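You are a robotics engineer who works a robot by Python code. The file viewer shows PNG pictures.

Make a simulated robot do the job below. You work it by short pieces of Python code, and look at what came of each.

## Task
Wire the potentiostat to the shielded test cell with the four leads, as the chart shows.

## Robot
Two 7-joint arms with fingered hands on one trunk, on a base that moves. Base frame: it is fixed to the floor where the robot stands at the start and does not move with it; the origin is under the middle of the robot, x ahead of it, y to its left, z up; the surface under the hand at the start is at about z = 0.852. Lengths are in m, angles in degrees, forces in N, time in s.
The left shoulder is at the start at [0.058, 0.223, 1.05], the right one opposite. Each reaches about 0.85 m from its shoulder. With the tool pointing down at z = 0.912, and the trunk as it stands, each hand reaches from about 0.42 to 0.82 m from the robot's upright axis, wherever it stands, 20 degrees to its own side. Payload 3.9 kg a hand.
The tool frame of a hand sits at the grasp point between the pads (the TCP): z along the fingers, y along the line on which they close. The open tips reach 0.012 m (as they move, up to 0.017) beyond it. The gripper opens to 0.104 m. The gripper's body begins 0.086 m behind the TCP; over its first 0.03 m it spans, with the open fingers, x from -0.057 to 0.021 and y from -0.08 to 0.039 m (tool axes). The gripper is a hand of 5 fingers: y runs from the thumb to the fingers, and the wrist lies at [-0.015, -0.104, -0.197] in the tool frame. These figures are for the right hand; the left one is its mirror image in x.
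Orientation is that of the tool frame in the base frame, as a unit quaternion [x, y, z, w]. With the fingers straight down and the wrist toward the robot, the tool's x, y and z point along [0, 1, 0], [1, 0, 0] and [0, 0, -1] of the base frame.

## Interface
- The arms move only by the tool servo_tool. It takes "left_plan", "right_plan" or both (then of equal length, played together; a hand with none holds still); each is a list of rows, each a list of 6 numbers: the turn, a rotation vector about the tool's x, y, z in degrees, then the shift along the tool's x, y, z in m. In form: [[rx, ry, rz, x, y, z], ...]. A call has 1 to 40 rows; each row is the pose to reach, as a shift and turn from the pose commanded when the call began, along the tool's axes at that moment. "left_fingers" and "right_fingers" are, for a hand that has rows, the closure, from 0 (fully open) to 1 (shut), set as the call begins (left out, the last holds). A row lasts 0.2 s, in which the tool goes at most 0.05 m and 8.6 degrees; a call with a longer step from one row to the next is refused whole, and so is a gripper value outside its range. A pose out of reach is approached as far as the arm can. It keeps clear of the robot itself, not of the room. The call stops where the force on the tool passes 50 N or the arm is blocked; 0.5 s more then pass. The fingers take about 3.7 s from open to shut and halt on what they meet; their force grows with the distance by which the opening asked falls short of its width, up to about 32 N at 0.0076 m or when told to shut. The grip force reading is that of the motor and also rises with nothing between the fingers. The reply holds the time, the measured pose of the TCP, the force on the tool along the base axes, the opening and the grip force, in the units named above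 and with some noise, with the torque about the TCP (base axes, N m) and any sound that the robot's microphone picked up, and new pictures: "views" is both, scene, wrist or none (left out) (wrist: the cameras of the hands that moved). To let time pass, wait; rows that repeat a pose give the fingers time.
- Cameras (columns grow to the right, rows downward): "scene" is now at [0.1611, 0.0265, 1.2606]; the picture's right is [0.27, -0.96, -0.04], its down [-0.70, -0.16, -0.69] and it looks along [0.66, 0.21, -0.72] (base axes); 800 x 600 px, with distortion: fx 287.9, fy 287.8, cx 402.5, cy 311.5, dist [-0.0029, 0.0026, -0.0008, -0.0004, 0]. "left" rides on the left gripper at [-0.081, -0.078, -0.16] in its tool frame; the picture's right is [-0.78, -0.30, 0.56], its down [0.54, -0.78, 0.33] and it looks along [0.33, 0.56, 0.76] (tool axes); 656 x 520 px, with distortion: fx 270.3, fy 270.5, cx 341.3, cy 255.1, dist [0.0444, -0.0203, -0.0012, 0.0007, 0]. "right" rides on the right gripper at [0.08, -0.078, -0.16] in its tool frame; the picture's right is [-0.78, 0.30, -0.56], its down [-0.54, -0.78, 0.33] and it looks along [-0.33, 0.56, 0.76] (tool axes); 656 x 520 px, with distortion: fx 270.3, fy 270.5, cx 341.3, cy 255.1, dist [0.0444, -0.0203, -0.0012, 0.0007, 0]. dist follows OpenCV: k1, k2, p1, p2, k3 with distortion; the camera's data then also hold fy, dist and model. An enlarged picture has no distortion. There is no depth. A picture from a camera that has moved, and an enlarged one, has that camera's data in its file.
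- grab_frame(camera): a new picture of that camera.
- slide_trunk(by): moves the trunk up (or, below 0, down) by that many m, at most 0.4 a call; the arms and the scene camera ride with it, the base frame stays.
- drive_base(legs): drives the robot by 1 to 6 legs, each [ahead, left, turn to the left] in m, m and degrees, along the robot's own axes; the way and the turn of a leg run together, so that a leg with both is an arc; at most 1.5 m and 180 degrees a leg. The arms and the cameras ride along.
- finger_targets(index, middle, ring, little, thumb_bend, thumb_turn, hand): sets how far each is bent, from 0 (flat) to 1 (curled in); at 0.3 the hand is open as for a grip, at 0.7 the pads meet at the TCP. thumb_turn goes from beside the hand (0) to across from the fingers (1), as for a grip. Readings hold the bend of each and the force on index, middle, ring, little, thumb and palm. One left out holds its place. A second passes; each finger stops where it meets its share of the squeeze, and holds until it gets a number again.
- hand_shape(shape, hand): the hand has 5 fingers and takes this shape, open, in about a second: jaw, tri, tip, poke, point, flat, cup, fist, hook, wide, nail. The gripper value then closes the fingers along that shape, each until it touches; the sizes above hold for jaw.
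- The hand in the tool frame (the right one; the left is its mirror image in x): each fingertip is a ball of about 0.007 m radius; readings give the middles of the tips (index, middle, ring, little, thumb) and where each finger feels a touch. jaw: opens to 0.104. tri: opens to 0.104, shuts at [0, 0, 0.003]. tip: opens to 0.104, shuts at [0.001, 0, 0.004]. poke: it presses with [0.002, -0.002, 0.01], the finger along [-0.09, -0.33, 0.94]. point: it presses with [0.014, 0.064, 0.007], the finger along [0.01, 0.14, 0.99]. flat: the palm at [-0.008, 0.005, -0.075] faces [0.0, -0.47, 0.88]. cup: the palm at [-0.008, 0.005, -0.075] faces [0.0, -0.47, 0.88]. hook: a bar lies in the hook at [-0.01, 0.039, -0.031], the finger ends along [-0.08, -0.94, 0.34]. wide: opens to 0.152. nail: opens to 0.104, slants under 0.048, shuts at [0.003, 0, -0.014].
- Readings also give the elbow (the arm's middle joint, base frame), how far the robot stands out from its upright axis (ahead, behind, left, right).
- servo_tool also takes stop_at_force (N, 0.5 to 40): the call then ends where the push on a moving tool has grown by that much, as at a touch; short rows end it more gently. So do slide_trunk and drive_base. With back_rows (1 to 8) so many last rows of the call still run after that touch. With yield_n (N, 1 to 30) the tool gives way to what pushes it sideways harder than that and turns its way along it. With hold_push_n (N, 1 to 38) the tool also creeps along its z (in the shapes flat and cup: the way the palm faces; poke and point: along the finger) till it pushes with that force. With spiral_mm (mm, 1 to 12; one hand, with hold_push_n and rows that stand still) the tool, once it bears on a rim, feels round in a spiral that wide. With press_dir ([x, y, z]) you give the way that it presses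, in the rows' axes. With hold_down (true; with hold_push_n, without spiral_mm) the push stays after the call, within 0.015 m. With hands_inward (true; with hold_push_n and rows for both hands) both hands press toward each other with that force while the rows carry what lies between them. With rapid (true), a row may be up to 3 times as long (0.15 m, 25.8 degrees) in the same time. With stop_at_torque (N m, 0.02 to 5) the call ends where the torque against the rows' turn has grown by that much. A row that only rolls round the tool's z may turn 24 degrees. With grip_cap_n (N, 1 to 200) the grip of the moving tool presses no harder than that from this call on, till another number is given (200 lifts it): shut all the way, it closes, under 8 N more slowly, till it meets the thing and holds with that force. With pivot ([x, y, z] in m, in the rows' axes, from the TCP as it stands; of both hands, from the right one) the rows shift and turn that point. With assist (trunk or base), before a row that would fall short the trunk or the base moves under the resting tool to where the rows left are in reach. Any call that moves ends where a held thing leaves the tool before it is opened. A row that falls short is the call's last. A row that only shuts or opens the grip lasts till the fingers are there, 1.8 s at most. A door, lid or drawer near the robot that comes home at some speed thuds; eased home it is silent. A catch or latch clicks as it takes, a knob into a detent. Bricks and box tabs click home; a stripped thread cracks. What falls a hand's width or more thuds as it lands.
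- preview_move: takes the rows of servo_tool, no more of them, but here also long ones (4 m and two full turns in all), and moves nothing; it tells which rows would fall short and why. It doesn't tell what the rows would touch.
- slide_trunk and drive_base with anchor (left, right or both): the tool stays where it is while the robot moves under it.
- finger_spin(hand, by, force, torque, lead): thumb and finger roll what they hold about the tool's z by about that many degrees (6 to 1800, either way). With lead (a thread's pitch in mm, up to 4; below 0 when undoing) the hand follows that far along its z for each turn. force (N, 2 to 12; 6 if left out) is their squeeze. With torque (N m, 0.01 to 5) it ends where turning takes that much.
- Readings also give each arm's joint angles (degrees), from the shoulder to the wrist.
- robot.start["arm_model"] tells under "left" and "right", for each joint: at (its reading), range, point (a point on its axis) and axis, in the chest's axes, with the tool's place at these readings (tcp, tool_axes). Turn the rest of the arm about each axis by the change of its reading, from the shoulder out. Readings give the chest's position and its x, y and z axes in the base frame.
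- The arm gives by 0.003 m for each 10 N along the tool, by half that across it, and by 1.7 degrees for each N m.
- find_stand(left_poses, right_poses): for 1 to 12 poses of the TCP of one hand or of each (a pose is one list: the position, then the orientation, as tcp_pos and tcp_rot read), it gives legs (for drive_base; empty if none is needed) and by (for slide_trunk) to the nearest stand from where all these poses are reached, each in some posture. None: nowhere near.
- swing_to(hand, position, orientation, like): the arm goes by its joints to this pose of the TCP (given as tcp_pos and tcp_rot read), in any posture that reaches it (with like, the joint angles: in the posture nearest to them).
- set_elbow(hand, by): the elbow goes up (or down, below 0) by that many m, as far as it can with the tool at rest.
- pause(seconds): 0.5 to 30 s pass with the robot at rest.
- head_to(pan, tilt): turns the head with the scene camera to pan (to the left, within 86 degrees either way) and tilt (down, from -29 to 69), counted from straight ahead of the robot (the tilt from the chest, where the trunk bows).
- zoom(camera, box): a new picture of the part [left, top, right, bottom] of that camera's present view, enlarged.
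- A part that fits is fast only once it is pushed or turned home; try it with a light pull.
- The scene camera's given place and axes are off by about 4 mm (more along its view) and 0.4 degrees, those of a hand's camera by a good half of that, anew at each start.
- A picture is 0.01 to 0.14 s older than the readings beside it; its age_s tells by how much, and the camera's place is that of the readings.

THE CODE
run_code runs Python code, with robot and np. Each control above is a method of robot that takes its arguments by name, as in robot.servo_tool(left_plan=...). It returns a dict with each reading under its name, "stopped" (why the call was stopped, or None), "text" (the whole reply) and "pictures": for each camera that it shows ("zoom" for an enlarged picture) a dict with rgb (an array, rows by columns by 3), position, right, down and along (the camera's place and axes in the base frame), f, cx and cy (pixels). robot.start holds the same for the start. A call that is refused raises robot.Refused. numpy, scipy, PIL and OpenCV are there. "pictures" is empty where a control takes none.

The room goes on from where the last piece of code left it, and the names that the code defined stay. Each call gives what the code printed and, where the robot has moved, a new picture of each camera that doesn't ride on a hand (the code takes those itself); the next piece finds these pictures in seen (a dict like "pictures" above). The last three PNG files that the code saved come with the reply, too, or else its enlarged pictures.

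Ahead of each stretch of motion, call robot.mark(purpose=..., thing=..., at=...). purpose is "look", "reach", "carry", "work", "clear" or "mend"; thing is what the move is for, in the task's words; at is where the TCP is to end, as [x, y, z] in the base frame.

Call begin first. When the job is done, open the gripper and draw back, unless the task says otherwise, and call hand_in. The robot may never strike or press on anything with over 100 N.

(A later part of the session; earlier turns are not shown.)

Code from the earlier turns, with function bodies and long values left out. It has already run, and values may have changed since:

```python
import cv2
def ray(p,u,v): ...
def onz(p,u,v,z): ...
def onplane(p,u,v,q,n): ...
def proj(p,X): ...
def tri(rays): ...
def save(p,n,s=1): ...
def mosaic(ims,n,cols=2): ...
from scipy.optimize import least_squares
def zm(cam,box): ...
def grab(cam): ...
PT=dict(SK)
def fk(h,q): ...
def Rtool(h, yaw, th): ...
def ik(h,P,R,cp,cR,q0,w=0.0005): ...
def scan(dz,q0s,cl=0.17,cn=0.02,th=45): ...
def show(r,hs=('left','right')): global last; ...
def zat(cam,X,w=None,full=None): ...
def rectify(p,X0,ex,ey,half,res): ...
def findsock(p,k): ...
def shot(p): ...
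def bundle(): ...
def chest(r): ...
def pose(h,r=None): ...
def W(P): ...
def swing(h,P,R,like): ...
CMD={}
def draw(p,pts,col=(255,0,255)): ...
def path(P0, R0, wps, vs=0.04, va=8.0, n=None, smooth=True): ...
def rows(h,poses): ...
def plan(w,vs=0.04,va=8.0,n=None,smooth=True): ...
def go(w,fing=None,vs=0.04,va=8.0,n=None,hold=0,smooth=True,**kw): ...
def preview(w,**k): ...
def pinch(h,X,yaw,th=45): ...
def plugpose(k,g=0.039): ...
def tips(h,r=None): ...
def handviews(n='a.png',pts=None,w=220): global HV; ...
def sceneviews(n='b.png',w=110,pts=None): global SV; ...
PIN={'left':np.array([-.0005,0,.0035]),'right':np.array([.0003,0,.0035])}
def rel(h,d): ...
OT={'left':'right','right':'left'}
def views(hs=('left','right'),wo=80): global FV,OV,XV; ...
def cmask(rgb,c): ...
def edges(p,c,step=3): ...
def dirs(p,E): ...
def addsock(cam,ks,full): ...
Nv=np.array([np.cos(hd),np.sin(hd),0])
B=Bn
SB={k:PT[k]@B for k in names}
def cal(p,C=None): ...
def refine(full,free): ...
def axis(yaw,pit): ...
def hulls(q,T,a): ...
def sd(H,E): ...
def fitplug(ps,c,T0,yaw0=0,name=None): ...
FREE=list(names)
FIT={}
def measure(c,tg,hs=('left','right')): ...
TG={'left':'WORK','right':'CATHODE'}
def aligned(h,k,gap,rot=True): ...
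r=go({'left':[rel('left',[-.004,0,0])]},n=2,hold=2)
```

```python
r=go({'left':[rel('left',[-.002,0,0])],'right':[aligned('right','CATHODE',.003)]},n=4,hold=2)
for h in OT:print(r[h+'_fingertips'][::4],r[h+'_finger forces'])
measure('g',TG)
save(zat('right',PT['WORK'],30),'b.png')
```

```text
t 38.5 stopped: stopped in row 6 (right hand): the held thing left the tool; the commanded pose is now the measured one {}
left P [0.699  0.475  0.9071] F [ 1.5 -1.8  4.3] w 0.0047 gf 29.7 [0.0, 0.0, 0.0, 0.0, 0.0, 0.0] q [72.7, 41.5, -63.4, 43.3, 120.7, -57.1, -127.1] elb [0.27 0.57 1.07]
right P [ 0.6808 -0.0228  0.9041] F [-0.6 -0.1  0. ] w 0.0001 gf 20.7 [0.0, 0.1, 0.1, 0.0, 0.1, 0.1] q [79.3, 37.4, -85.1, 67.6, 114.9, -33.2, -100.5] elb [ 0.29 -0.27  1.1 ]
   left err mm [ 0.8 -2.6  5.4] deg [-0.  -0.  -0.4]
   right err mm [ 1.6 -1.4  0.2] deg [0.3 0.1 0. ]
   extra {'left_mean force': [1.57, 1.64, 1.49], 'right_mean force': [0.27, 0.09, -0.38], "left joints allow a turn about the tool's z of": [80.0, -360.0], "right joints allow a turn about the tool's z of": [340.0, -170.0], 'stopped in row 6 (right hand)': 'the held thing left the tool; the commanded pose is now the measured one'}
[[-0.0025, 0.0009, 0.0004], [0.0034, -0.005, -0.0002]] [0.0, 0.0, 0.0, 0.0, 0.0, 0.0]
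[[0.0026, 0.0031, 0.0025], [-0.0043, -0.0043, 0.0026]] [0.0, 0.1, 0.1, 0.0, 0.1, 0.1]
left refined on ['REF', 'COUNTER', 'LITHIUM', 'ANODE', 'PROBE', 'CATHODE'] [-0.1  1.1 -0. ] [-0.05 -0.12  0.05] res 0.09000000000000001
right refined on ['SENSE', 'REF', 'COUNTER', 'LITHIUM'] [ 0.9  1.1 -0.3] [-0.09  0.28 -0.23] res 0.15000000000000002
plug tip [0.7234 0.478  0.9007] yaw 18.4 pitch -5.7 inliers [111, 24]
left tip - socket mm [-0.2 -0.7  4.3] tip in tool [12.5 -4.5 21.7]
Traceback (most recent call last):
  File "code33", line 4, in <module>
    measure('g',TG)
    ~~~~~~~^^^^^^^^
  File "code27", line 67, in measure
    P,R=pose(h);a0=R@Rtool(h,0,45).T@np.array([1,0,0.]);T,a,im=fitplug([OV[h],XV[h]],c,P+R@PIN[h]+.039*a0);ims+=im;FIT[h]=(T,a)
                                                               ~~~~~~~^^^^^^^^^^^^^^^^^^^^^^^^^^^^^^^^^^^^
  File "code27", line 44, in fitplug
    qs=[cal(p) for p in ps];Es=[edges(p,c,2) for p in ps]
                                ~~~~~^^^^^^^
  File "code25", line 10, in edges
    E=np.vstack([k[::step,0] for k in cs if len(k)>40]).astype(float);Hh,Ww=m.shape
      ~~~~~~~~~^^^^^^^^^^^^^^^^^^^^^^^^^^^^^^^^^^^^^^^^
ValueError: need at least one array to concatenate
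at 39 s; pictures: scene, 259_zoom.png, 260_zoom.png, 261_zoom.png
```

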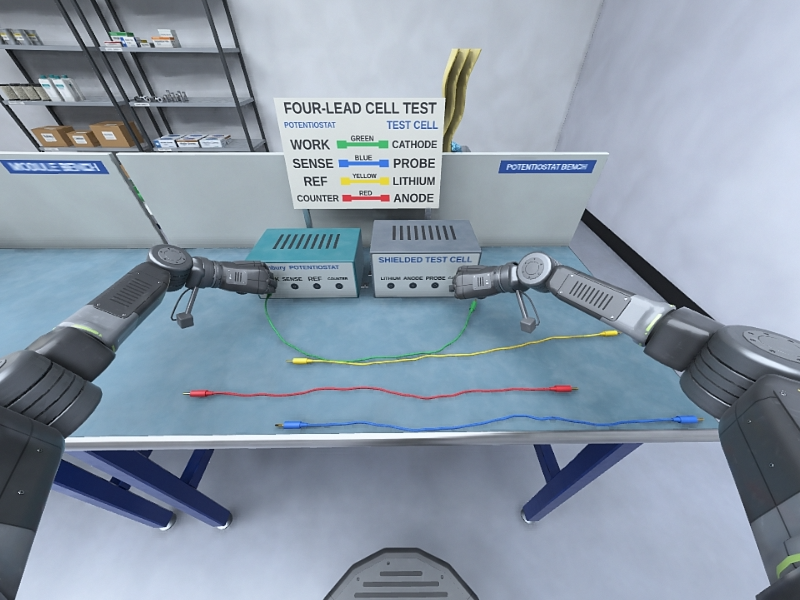

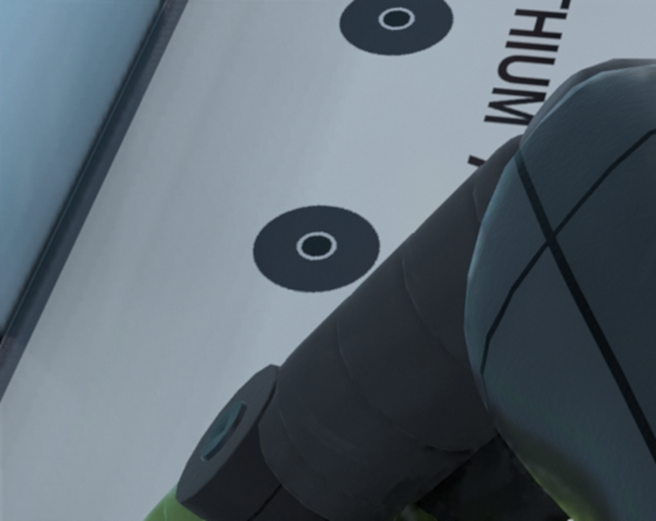

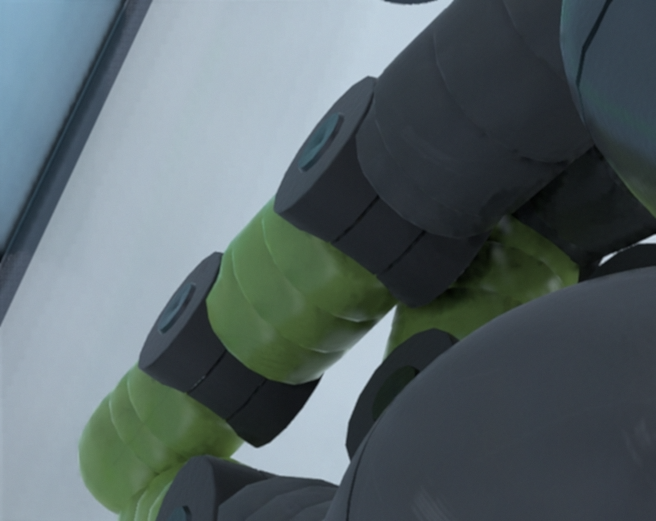

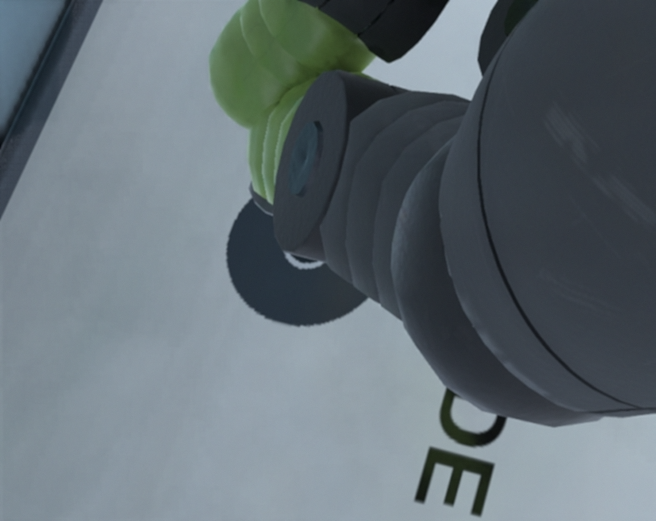

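```python
FV={h:grab(h) for h in OT}
mosaic([FV[h]['rgb'] for h in OT],'a.png')
mosaic([zat('right',PT['WORK']-.02*Nv,60)['rgb'],zat('left',PT['WORK']-.02*Nv,110)['rgb']],'b.png')
Z=zm('scene',[430,270,510,330]);save(Z,'c.png')
```

```text
at 39 s; pictures: a.png, b.png, c.png
```

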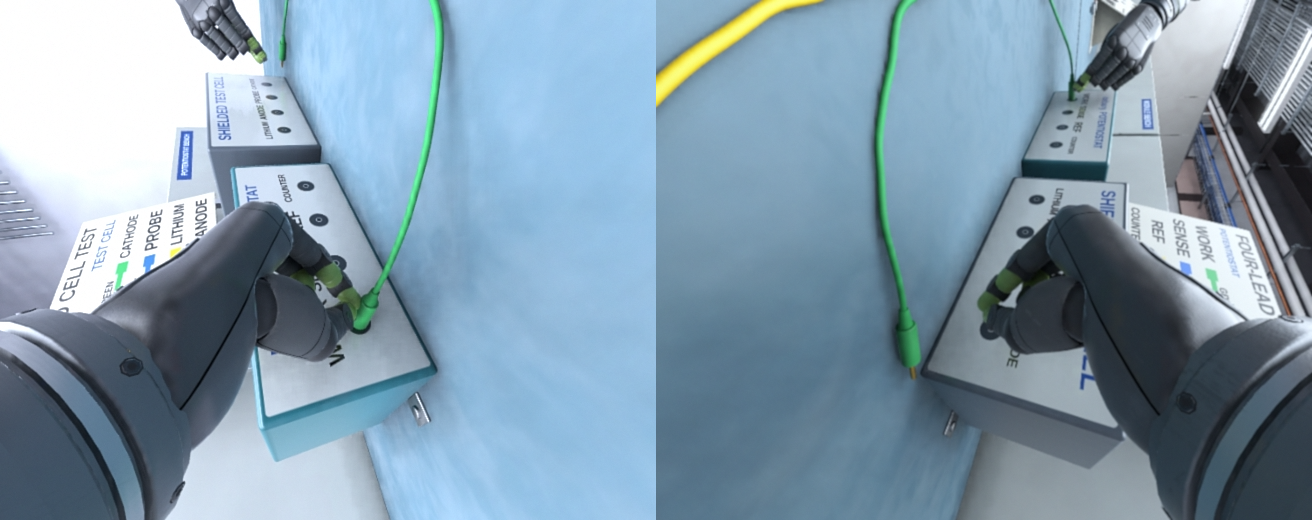

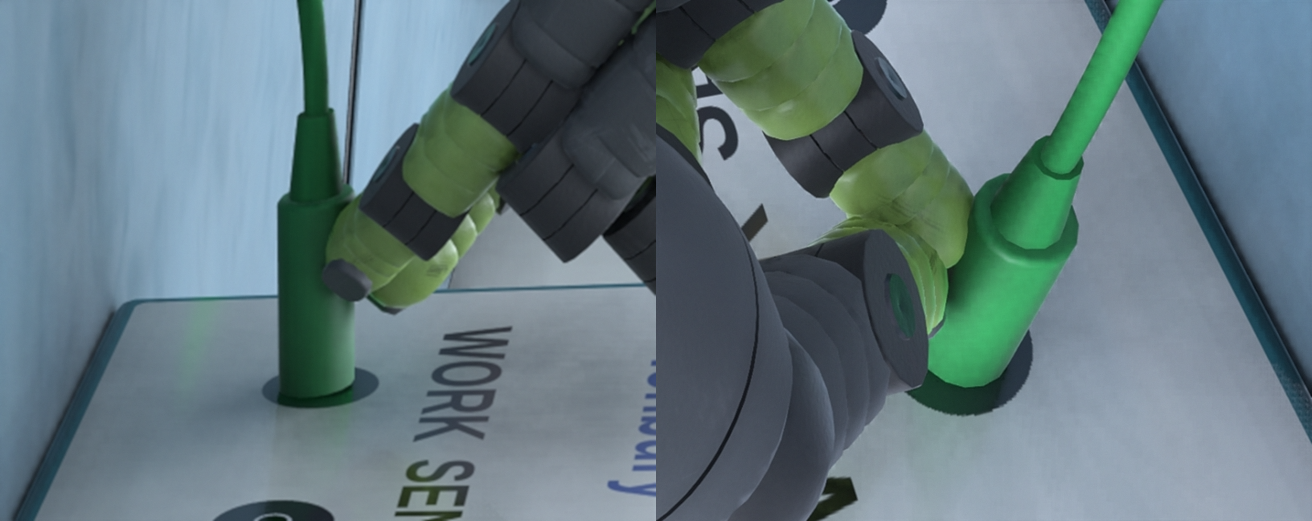

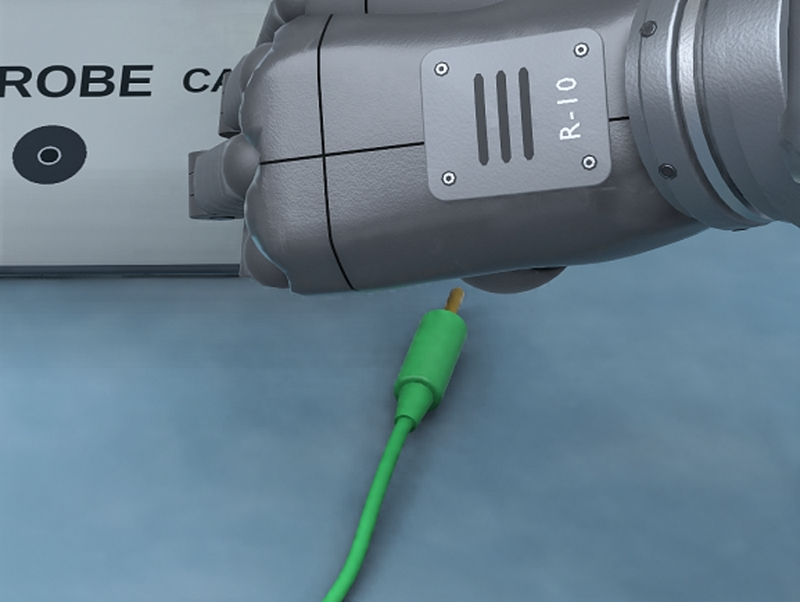

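```python
for h in OT:refine(FV[h],FREE)
ps=[zat('left',PT['WORK']-.02*Nv,70,FV['left']),zat('right',PT['WORK']-.02*Nv,50,FV['right'])]
T,a,im1=fitplug(ps,'g',SB['WORK']+[.017,0,0]);print((T-SB['WORK'])*1000)
T0=onz(cal(Z),458,288,.8585)@B;b0=onz(cal(Z),406,420,.8585)@B;print(T0,b0)
X=B@((T0+b0)/2);ps=[zat('right',X,110,FV['right']),Z]
T,a,im2=fitplug(ps,'g',T0,np.degrees(np.arctan2(*(T0-b0)[1::-1])))
mosaic(im1+im2,'a.png')
```

```text
left refined on ['REF', 'COUNTER', 'LITHIUM', 'ANODE', 'PROBE', 'CATHODE'] [-0.1  1.1 -0. ] [-0.05 -0.12  0.05] res 0.09000000000000001
right refined on ['SENSE', 'REF', 'COUNTER', 'LITHIUM'] [ 0.9  1.1 -0.3] [-0.09  0.28 -0.24] res 0.15000000000000002
plug tip [0.7405 0.479  0.8974] yaw -0.6 pitch 4.6 inliers [266, 160]
[16.9974  0.3176  0.9432]
[ 0.7109 -0.0773  0.8585] [ 0.6571 -0.0526  0.8585]
plug tip [ 0.71   -0.0771  0.8586] yaw -24.6 pitch 0.4 inliers [408, 69]
at 39 s; pictures: a.png
```

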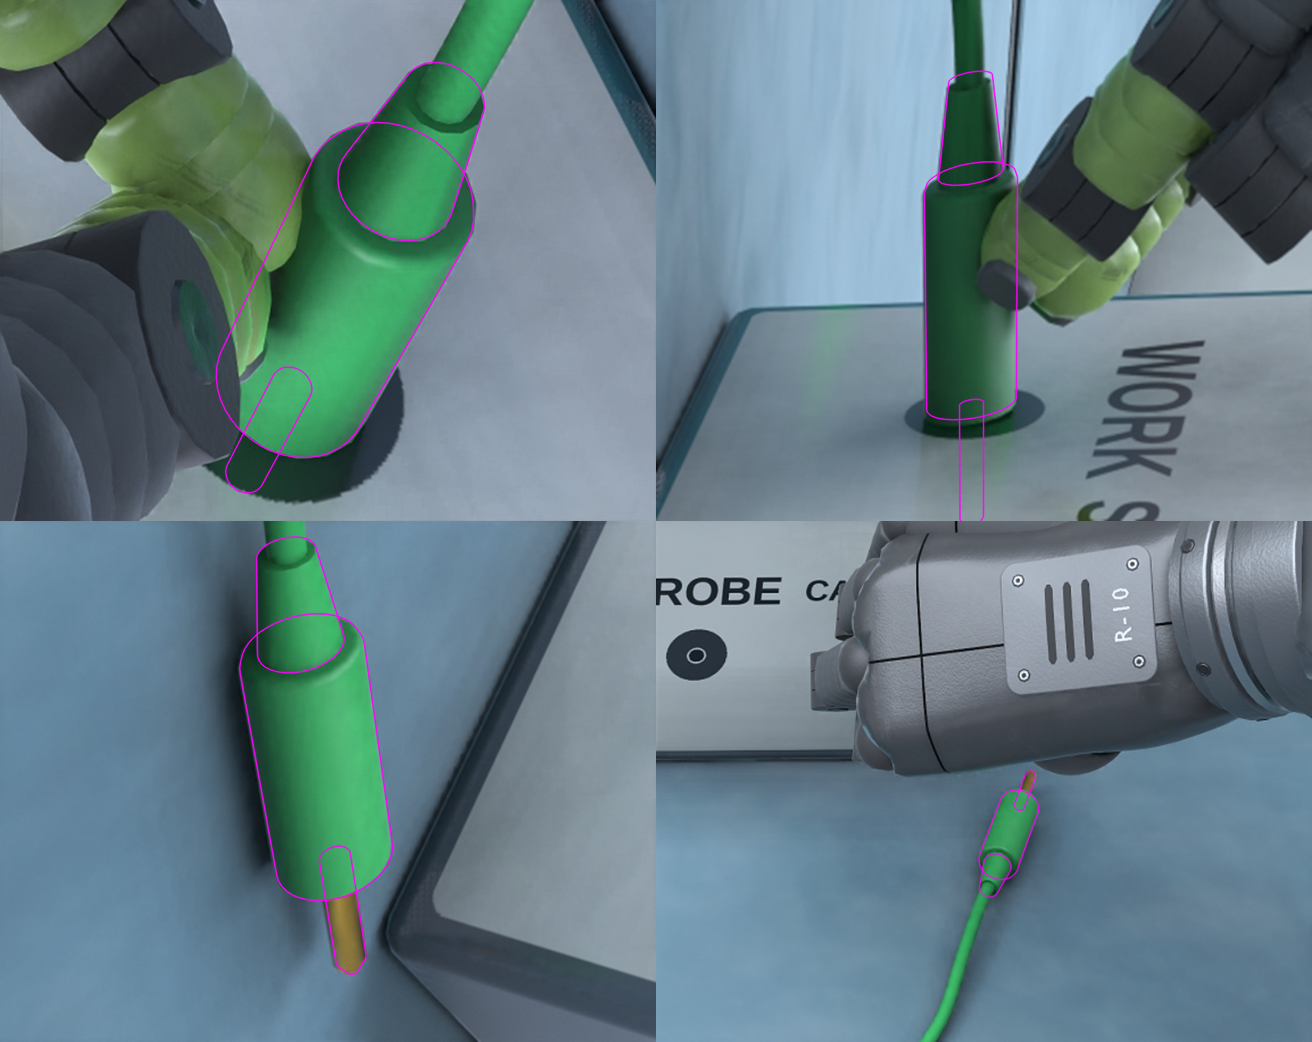

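```python
for h in OT:CMD[h]=pose(h)
XR=T-.039*a;XR[2]=.8586;yr=-24.6
robot.mark(purpose='mend',thing='green lead',at=W(XR))
w={'left':[rel('left',[-.004,0,.012]),pinch('left',[.67,.45,.925],0)],'right':[pinch('right',XR+[0,0,.022],yr),pinch('right',XR+[0,0,.005],yr)]}
preview(w,n=8)
r=go(w,n=8,hold=1,fing=0.73)
print(tips('right'),XR)
views(('right',));mosaic([OV['right']['rgb'],XV['right']['rgb']],'a.png')
```

```text
8 rows: every row is in reach
left fingertips at the last pose, as now bent (base frame): [[0.542, 0.594, 0.92], [0.508, 0.589, 0.971], [0.515, 0.593, 0.988], [0.519, 0.595, 1.0], [0.544, 0.6, 0.927]]
right fingertips at the last pose, as now bent (base frame): [[0.667, 0.1, 0.862], [0.636, 0.101, 0.908], [0.641, 0.097, 0.925], [0.645, 0.097, 0.937], [0.67, 0.096, 0.868]]
t 41.0 stopped: None {}
left P [0.6674 0.4517 0.9226] F [0.4 0.4 0.2] w 0.0294 gf 0.0 [0.0, 0.1, 0.0, 0.0, 0.0, 0.1] q [70.6, 50.7, -66.2, 65.8, 114.2, -46.4, -109.4] elb [0.24 0.6  1.08]
right P [ 0.6716 -0.058   0.8656] F [-0.4  0.4  0.3] w 0.0284 gf 0.0 [0.1, 0.0, 0.0, 0.0, 0.1, 0.1] q [80.8, 39.8, -96.5, 80.6, 44.0, -25.5, -11.7] elb [ 0.28 -0.28  1.1 ]
   left err mm [-0.4  1.7 -5.2] deg [-0.1 -0.3  0.3]
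   right err mm [-0.8  1.9 -0.7] deg [ 0.1 -0.   0.4]
   extra {"left joints allow a turn about the tool's z of": [140.0, -100.0], "right joints allow a turn about the tool's z of": [220.0, -160.0]}
[[ 0.6837 -0.0382  0.8616]
 [ 0.6648 -0.0801  0.8638]] [ 0.6745 -0.0609  0.8586]
at 41 s; pictures: scene, a.png
```

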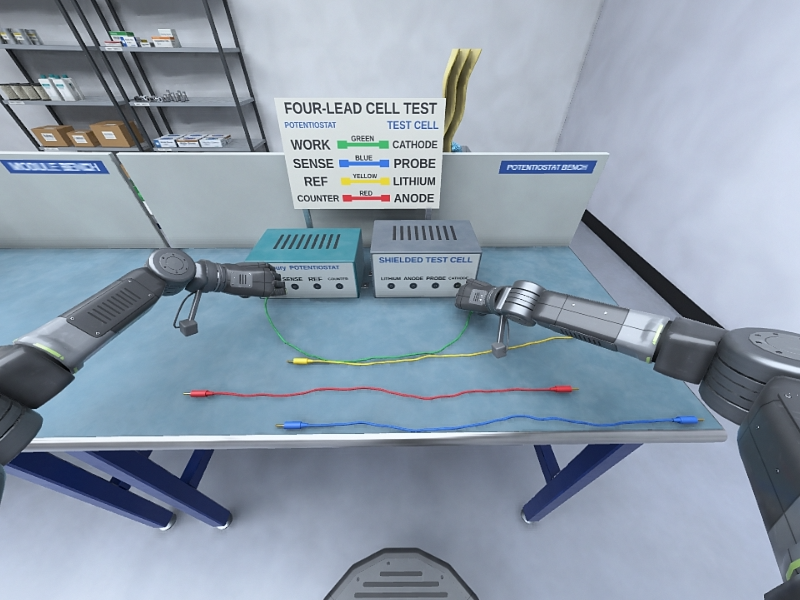

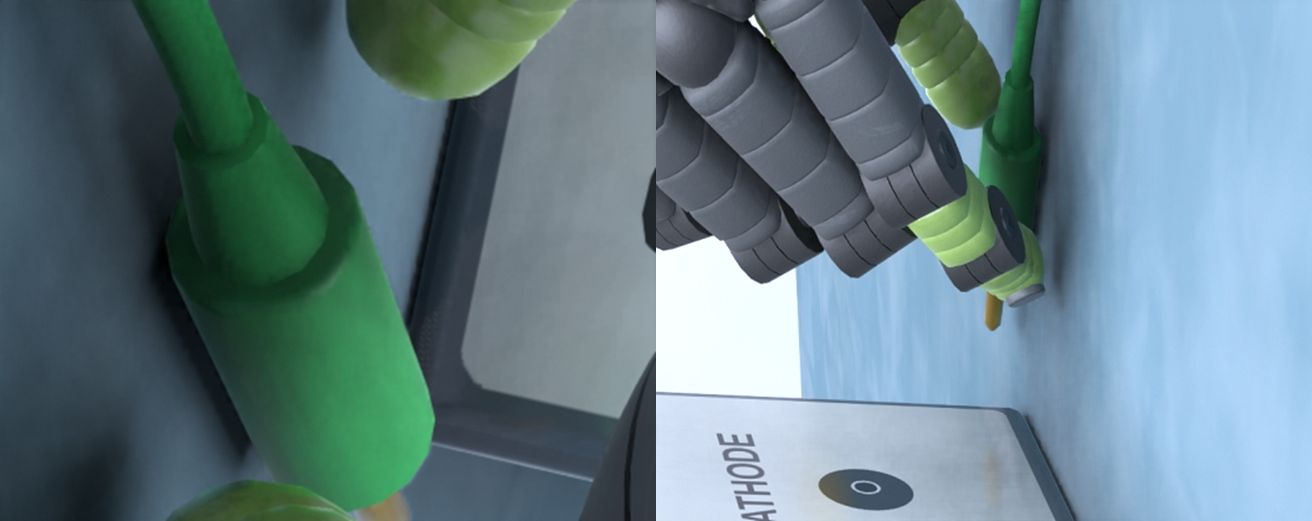

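```python
CMD['left']=(pose('left')[0],CMD['left'][1])
def down(h,X,zt=.862):
    P,R=pose(h);d=X-(P+R@PIN[h]);d[2]=zt-P[2];return rel(h,d)
r=go({'right':[down('right',XR)]},n=2,hold=1)
r=go({'right':[rel('right',[0,0,0])]},n=1,fing=1.0,grip_cap_n=6)
print(r['right_fingertips'][::4])
views(('right',));mosaic([OV['right']['rgb'],XV['right']['rgb']],'a.png')
```

```text
t 42.1 stopped: None {}
right P [ 0.6732 -0.0615  0.8626] F [-0.4 -0.   1.5] w 0.0303 gf 4.9 [0.0, 0.0, 0.0, 0.0, 1.8, 0.1] q [80.5, 39.8, -96.6, 79.9, 44.2, -24.8, -12.1] elb [ 0.28 -0.28  1.1 ]
   right err mm [-0.1  0.3 -0.1] deg [ 0.1 -0.   0.4]
   extra {'right_touch': [None, None, None, None, [0.0028, -0.0246, 0.0119]], "right joints allow a turn about the tool's z of": [220.0, -10.0]}
t 42.9 stopped: None {}
right P [ 0.6733 -0.0611  0.8626] F [1.5 0.5 1. ] w 0.0231 gf 3.9 [2.0, 0.0, 0.0, 0.0, 0.8, 0.1] q [80.5, 39.8, -96.6, 79.9, 44.2, -24.8, -12.1] elb [ 0.28 -0.28  1.1 ]
   right err mm [ 0.1  0.7 -0.1] deg [ 0.2 -0.1  0.4]
   extra {'left_mean force': [-0.1, -0.07, -0.05], 'right_mean force': [-0.12, 0.6, 1.3], 'right_touch': [[0.0033, 0.0111, 0.0082], None, None, None, [0.0014, -0.0061, 0.0022]], "right joints allow a turn about the tool's z of": [220.0, -10.0]}
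[[0.0007, 0.0133, 0.0016], [0.0012, -0.011, 0.001]]
at 43 s; pictures: scene, a.png
```

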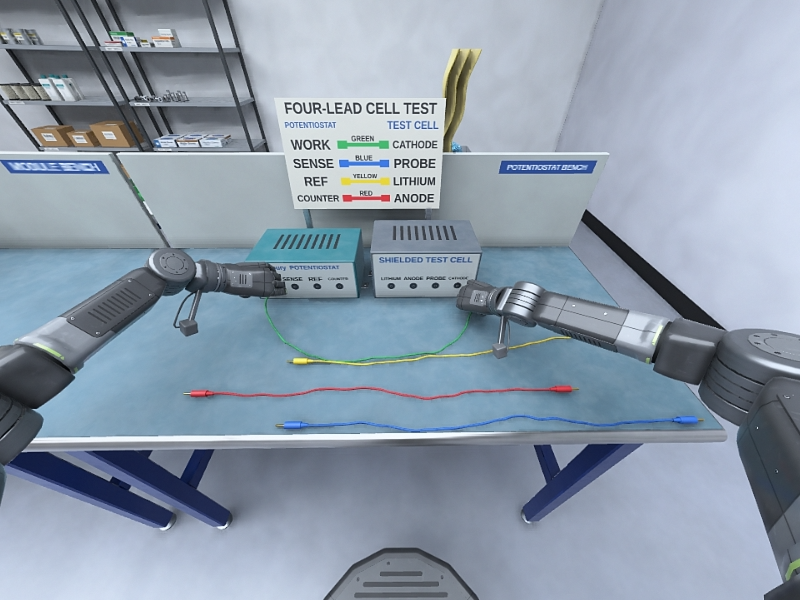

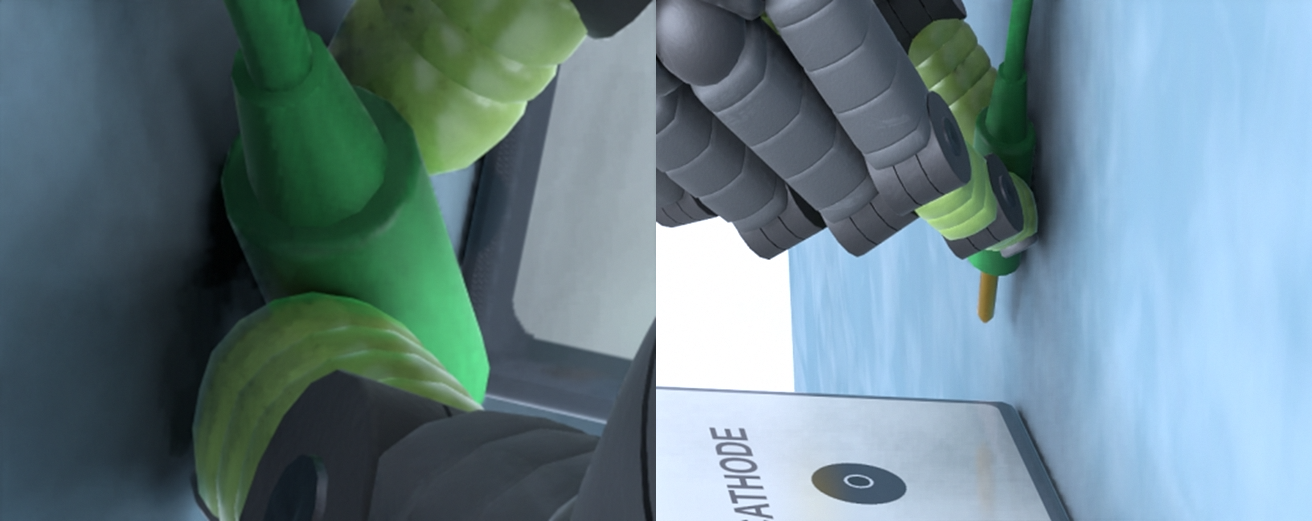

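```python
r=go({'right':[rel('right',[0,0,.0006])]},n=1,hold=3,fing=1.0)
print(r['right_fingertips'][::4])
views(('right',));mosaic([OV['right']['rgb'],XV['right']['rgb']],'a.png')
```

```text
t 44.2 stopped: None {}
right P [ 0.6731 -0.0614  0.8626] F [-0.7  0.6  1.8] w 0.0171 gf 3.2 [1.9, 0.0, 0.0, 0.1, 1.2, 0.0] q [80.6, 39.8, -96.7, 79.9, 44.2, -24.8, -12.1] elb [ 0.28 -0.28  1.1 ]
   right err mm [-0.2  0.4 -0.7] deg [ 0.1 -0.   0.4]
   extra {'left_mean force': [-0.17, 0.05, 0.1], 'right_mean force': [-0.35, -0.07, 2.1], 'right_touch': [[0.002, 0.0103, 0.0073], None, None, None, [0.0017, -0.0076, 0.0055]], "right joints allow a turn about the tool's z of": [220.0, -10.0]}
[[0.0003, 0.0131, 0.003], [-0.0006, -0.0131, 0.0017]]
at 44 s; pictures: scene, a.png
```

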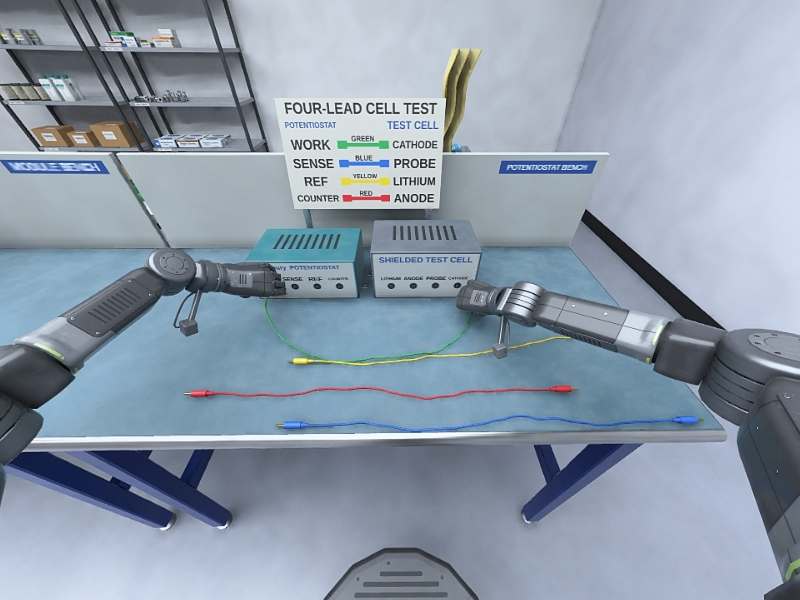

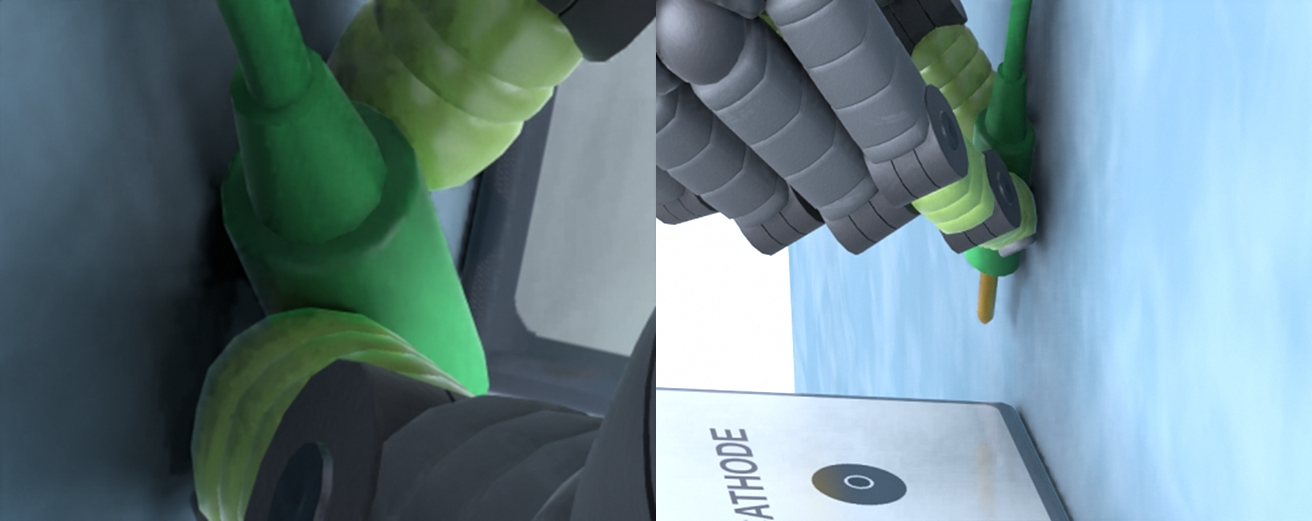

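```python
r=go({'right':[rel('right',[0,0,0])]},n=1,hold=2,fing=1.0,grip_cap_n=15)
print(r['right_fingertips'][::4])
views(('right',));mosaic([OV['right']['rgb'],XV['right']['rgb']],'a.png')
```

```text
t 45.0 stopped: None {}
right P [ 0.6734 -0.0615  0.8627] F [ 1.9 -0.3  0.8] w 0.0178 gf 6.4 [4.9, 0.0, 0.1, 0.0, 3.9, 0.0] q [80.5, 39.8, -96.6, 79.9, 44.2, -24.8, -12.1] elb [ 0.28 -0.28  1.1 ]
   right err mm [ 0.1  0.4 -0.6] deg [ 0.1 -0.   0.4]
   extra {'left_mean force': [-0.04, -0.14, -0.18], 'right_mean force': [0.26, 0.0, 1.64], 'right_touch': [[0.002, 0.008, 0.0052], None, None, None, [0.0014, -0.0053, 0.0027]], "right joints allow a turn about the tool's z of": [220.0, -10.0]}
[[0.0018, 0.0118, 0.003], [-0.0002, -0.0116, 0.0025]]
at 45 s; pictures: scene, a.png
```

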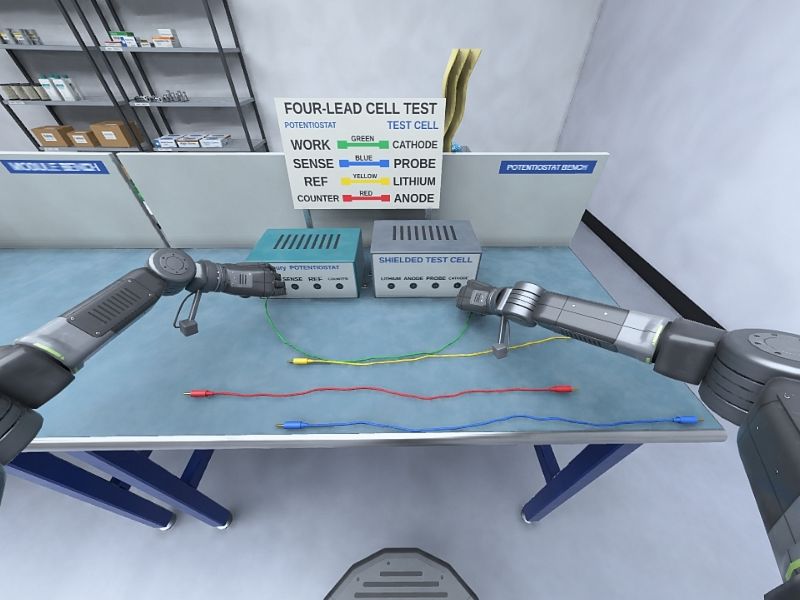

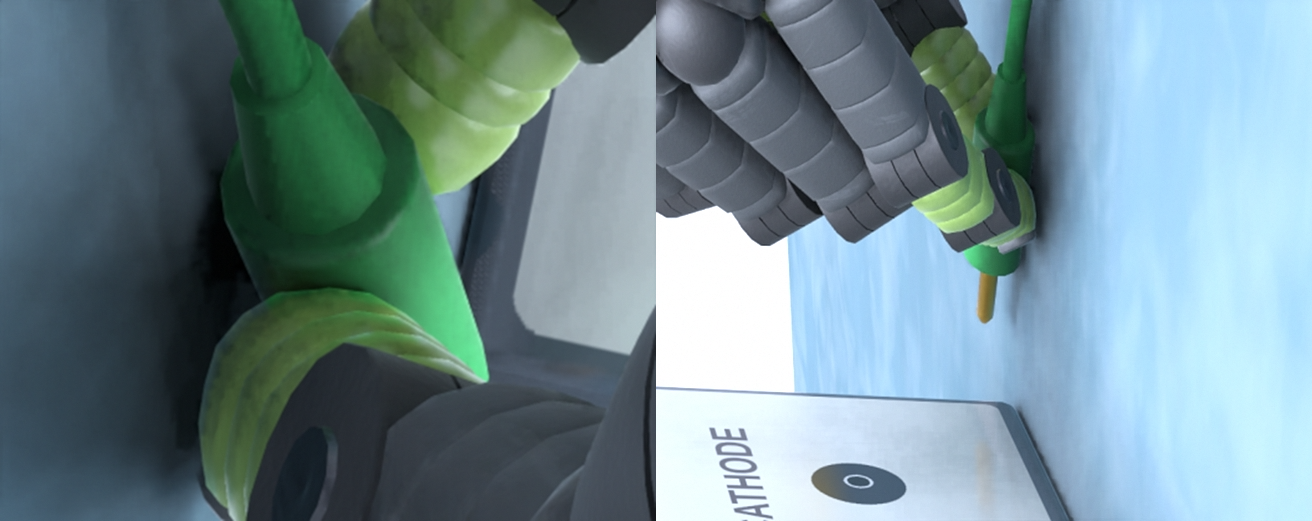

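```python
robot.mark(purpose='carry',thing='green lead',at=W(SB['CATHODE']-[.048,0,0]))
r=go({'right':[pinch('right',XR+[-.003,.003,.015],yr+3),pinch('right',SB['CATHODE']+[-.047,0,.001],0)]},n=7,hold=1)
print(r['right_fingertips'][::4])
measure('g',TG,('right',))
```

```text
t 46.9 stopped: None {}
right P [ 0.6728 -0.0204  0.8992] F [-0.2 -0.1  0.4] w 0.0178 gf 6.6 [3.6, 0.0, 0.1, 0.0, 3.6, 0.0] q [84.5, 38.7, -95.4, 72.4, 113.0, -25.2, -90.2] elb [ 0.29 -0.28  1.12]
   right err mm [-1.4  0.9 -0.9] deg [0.1 0.2 0.2]
   extra {'right_touch': [[0.0016, 0.0079, 0.0031], None, None, None, [0.0027, -0.0056, 0.0037]], "right joints allow a turn about the tool's z of": [20.0, -170.0]}
[[0.0018, 0.0118, 0.003], [-0.0002, -0.0116, 0.0025]]
left refined on ['SENSE', 'COUNTER', 'LITHIUM', 'ANODE', 'PROBE', 'CATHODE'] [-0.2 -0.3  0.3] [ 0.03 -0.09 -0.05] res 0.06999999999999999
right refined on ['SENSE', 'REF', 'COUNTER', 'LITHIUM'] [ 0.2  0.9 -0.1] [-0.09  0.06 -0.16] res 0.12
plug tip [ 0.7137 -0.0215  0.8946] yaw -0.8 pitch 0.6 inliers [287, 159]
right tip - socket mm [-9.9 -0.2 -1.9] tip in tool [-25.7  -1.3  32. ]
at 47 s; pictures: scene, a.png
```

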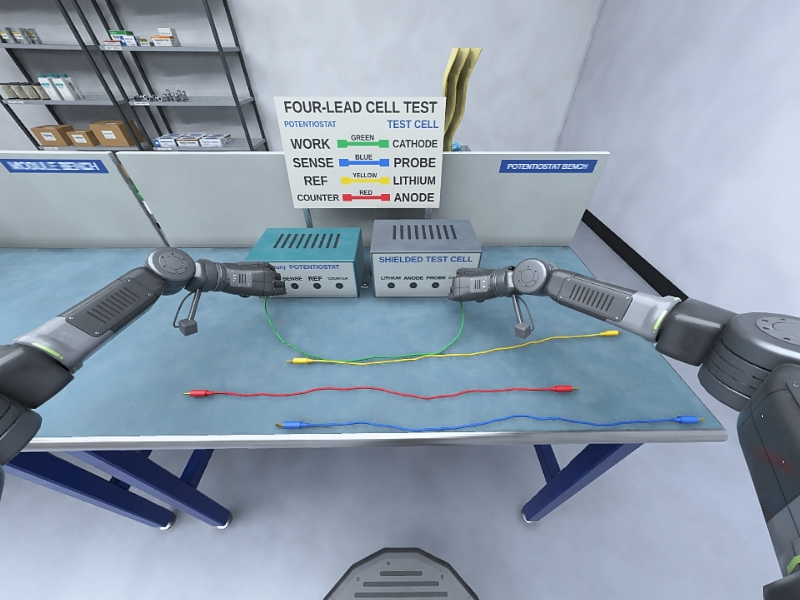

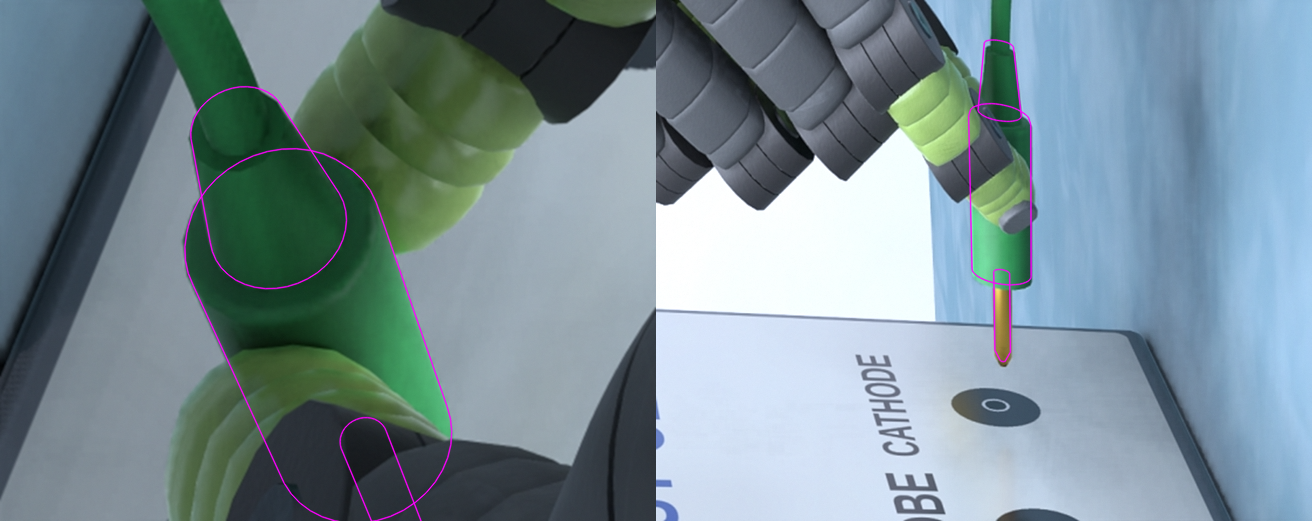

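```python
def fitplug(ps,c,T0,yaw0=0,name=None):
    qs=[cal(p) for p in ps];Es=[edges(p,c,3 if i==0 else 1) for i,p in enumerate(ps)]
    sc=[np.dot(B@T0-q['position'],q['along'])/q['f']*1000 for q in qs]
    def f(x):
        a=axis(x[3]/30,x[4]/30);T=x[:3]/1000+.039*a
        return np.concatenate([(np.min([sd(H,E) for H in hulls(q,T,a)],0)+.5)*s for q,E,s in zip(qs,Es,sc)])
    y0=np.radians(yaw0);x00=np.concatenate([(T0-.039*axis(y0,0))*1000,[y0*30,0]]);best=None;rng=np.random.default_rng(0)
    dv=T0-qs[0]['position']@B;dv=np.concatenate([dv/np.linalg.norm(dv),[0,0]])
    for tr in range(13):
        if tr<7: x=x00+(rng.normal(size=5)*1.3 if tr else 0);fss=(1.0,.3,.15)
        else:
            if tr==7:xb=best.x.copy()
            x=xb+dv*[-3,-2,-1,1,2,3][tr-7];fss=(.3,.15)
        for fs in fss: s=least_squares(f,x,loss='arctan',f_scale=fs,max_nfev=25);x=s.x
        if best is None or s.cost<best.cost:best=s
    x=best.x;a=axis(x[3]/30,x[4]/30);T=x[:3]/1000+.039*a;ims=[];i0=0;cnt=[]
    for p,q,E in zip(ps,qs,Es):
        im=p['rgb'].copy();inl=np.abs(best.fun[i0:i0+len(E)])<.2;i0+=len(E);cnt.append(int(inl.sum()))
        for H in hulls(q,T,a):cv2.polylines(im,[(H*8).astype(np.int32)],True,(255,0,255) if c!='r' else (0,255,255),1,cv2.LINE_AA,3)
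        ims.append(cv2.resize(im,(656,521)))
    print('plug tip',T,'yaw %.1f pitch %.1f'%(np.degrees(x[3]/30),np.degrees(x[4]/30)),'inliers',cnt)
    return T,a,ims
measure('g',TG,('right',))
assert np.abs((FIT['right'][0]-SB['CATHODE'])*1000-[-9.3,0,-2]).max()<1.2
robot.mark(purpose='work',thing='green lead',at=W(SB['CATHODE']-[.024,0,-.004]))
r=go({'right':[aligned('right','CATHODE',.004),aligned('right','CATHODE',-.005)]},n=6,hold=2,stop_at_force=4)
print(r['right_fingertips'][::4])
measure('g',TG,('right',))
```

```text
left refined on ['SENSE', 'COUNTER', 'LITHIUM', 'ANODE', 'PROBE', 'CATHODE'] [-0.2 -0.3  0.3] [ 0.03 -0.09 -0.05] res 0.06999999999999999
right refined on ['SENSE', 'REF', 'COUNTER', 'LITHIUM'] [ 0.2  0.9 -0.1] [-0.09  0.06 -0.16] res 0.12
plug tip [ 0.7146 -0.0216  0.8946] yaw -0.9 pitch 0.7 inliers [142, 451]
right tip - socket mm [-8.9 -0.3 -1.8] tip in tool [-26.4  -1.3  32.7]
t 48.6 stopped: None {}
right P [ 0.6879 -0.0214  0.9   ] F [-1.2  0.3  0.7] w 0.0178 gf 6.7 [3.9, 0.0, 0.1, 0.0, 3.7, 0.0] q [83.1, 36.2, -91.8, 66.9, 115.7, -29.3, -95.1] elb [ 0.29 -0.26  1.11]
   right err mm [-0.4  0.2 -2.4] deg [-0.1  0.1  0.1]
   extra {'left_mean force': [-0.25, -0.17, 0.18], 'right_mean force': [-0.53, -0.27, -0.93], 'right_touch': [[0.0022, 0.0074, 0.0028], None, None, None, [0.002, -0.0059, 0.0032]], "right joints allow a turn about the tool's z of": [80.0, -140.0]}
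[[0.0018, 0.0118, 0.003], [0.0009, -0.0114, 0.002]]
left refined on ['SENSE', 'COUNTER', 'LITHIUM', 'ANODE', 'PROBE'] [-0.3 -0.5  0.2] [ 0.02 -0.08 -0.06] res 0.04000000000000001
right refined on ['SENSE', 'REF', 'COUNTER', 'LITHIUM'] [0.5 0.  0. ] [-0.09  0.08 -0.11] res 0.09000000000000001
plug tip [ 0.7279 -0.0211  0.8966] yaw -0.2 pitch 0.3 inliers [179, 391]
right tip - socket mm [4.4 0.2 0.1] tip in tool [-26.3  -0.4  30.3]
at 49 s; pictures: scene, a.png
```

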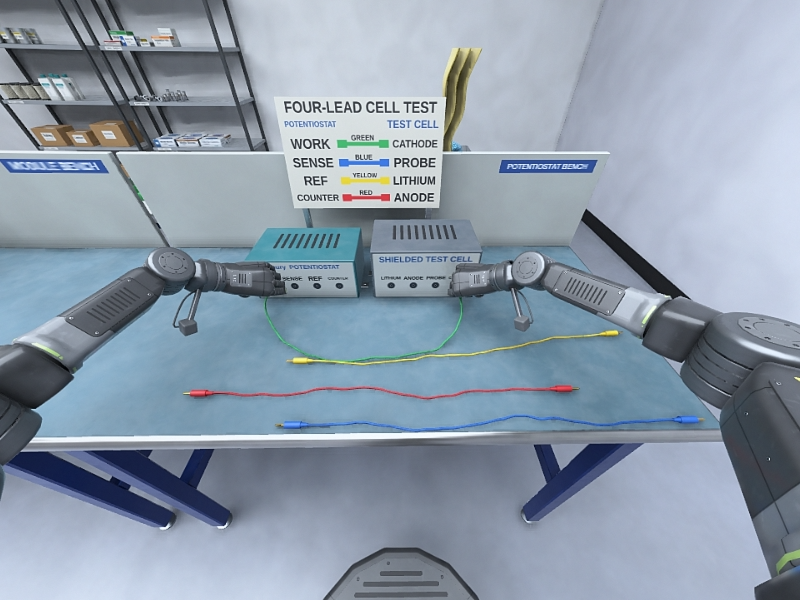

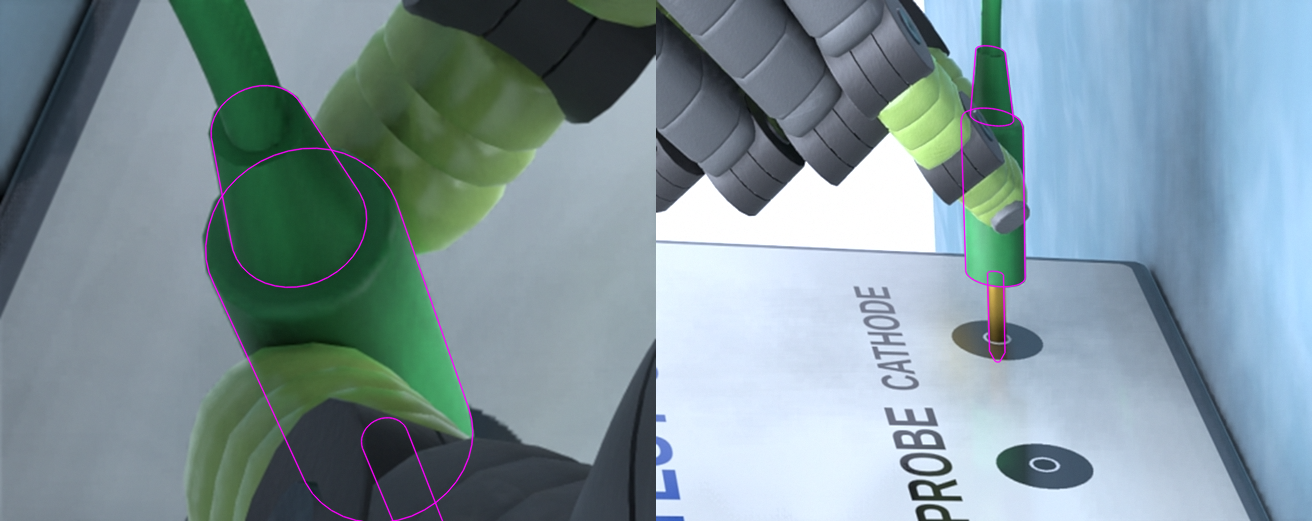

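```python
r=go({'right':[rel('right',[.0155,0,-.0005])]},n=7,hold=2,stop_at_force=14,fing=1.0,grip_cap_n=20)
print(r['right_fingertips'][::4])
measure('g',TG,('right',))
```

```text
t 50.9 stopped: stopped in row 9 (right hand): the force on the tool changed by as much as was asked; the commanded pose now lies on the row's line, as far along as the tool got {}
right P [ 0.6959 -0.0201  0.903 ] F [-6.4 -2.2  2.6] w 0.0137 gf 19.5 [15.9, 0.0, 0.1, 0.1, 18.3, 0.0] q [82.2, 33.9, -89.6, 62.4, 116.8, -32.0, -97.9] elb [ 0.3  -0.25  1.11]
   right err mm [-7.9  1.6  1.1] deg [-0.1  0.5  0.2]
   extra {'left_mean force': [-0.12, 0.16, 0.28], 'right_mean force': [-13.12, -4.77, 2.42], 'right_touch': [[0.0021, 0.0064, 0.0039], None, None, None, [0.0032, -0.0069, 0.0029]], "right joints allow a turn about the tool's z of": [80.0, -120.0], 'stopped in row 9 (right hand)': "the force on the tool changed by as much as was asked; the commanded pose now lies on the row's line, as far along as the tool got"}
[[0.0007, 0.0103, 0.0025], [0.0025, -0.0092, 0.002]]
left refined on ['SENSE', 'COUNTER', 'LITHIUM', 'ANODE', 'PROBE'] [-0.2 -0.4  0.3] [ 0.01 -0.08 -0.05] res 0.05
right refined on ['SENSE', 'REF', 'COUNTER', 'LITHIUM', 'ANODE'] [-0.1 -0.  -0.1] [ 0.04 -0.11 -0.09] res 0.06999999999999999
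plug tip [ 0.7356 -0.021   0.8969] yaw -1.3 pitch 2.4 inliers [197, 338]
right tip - socket mm [12.1  0.3  0.5] tip in tool [-24.4  -1.7  31.9]
at 51 s; pictures: scene, a.png
```

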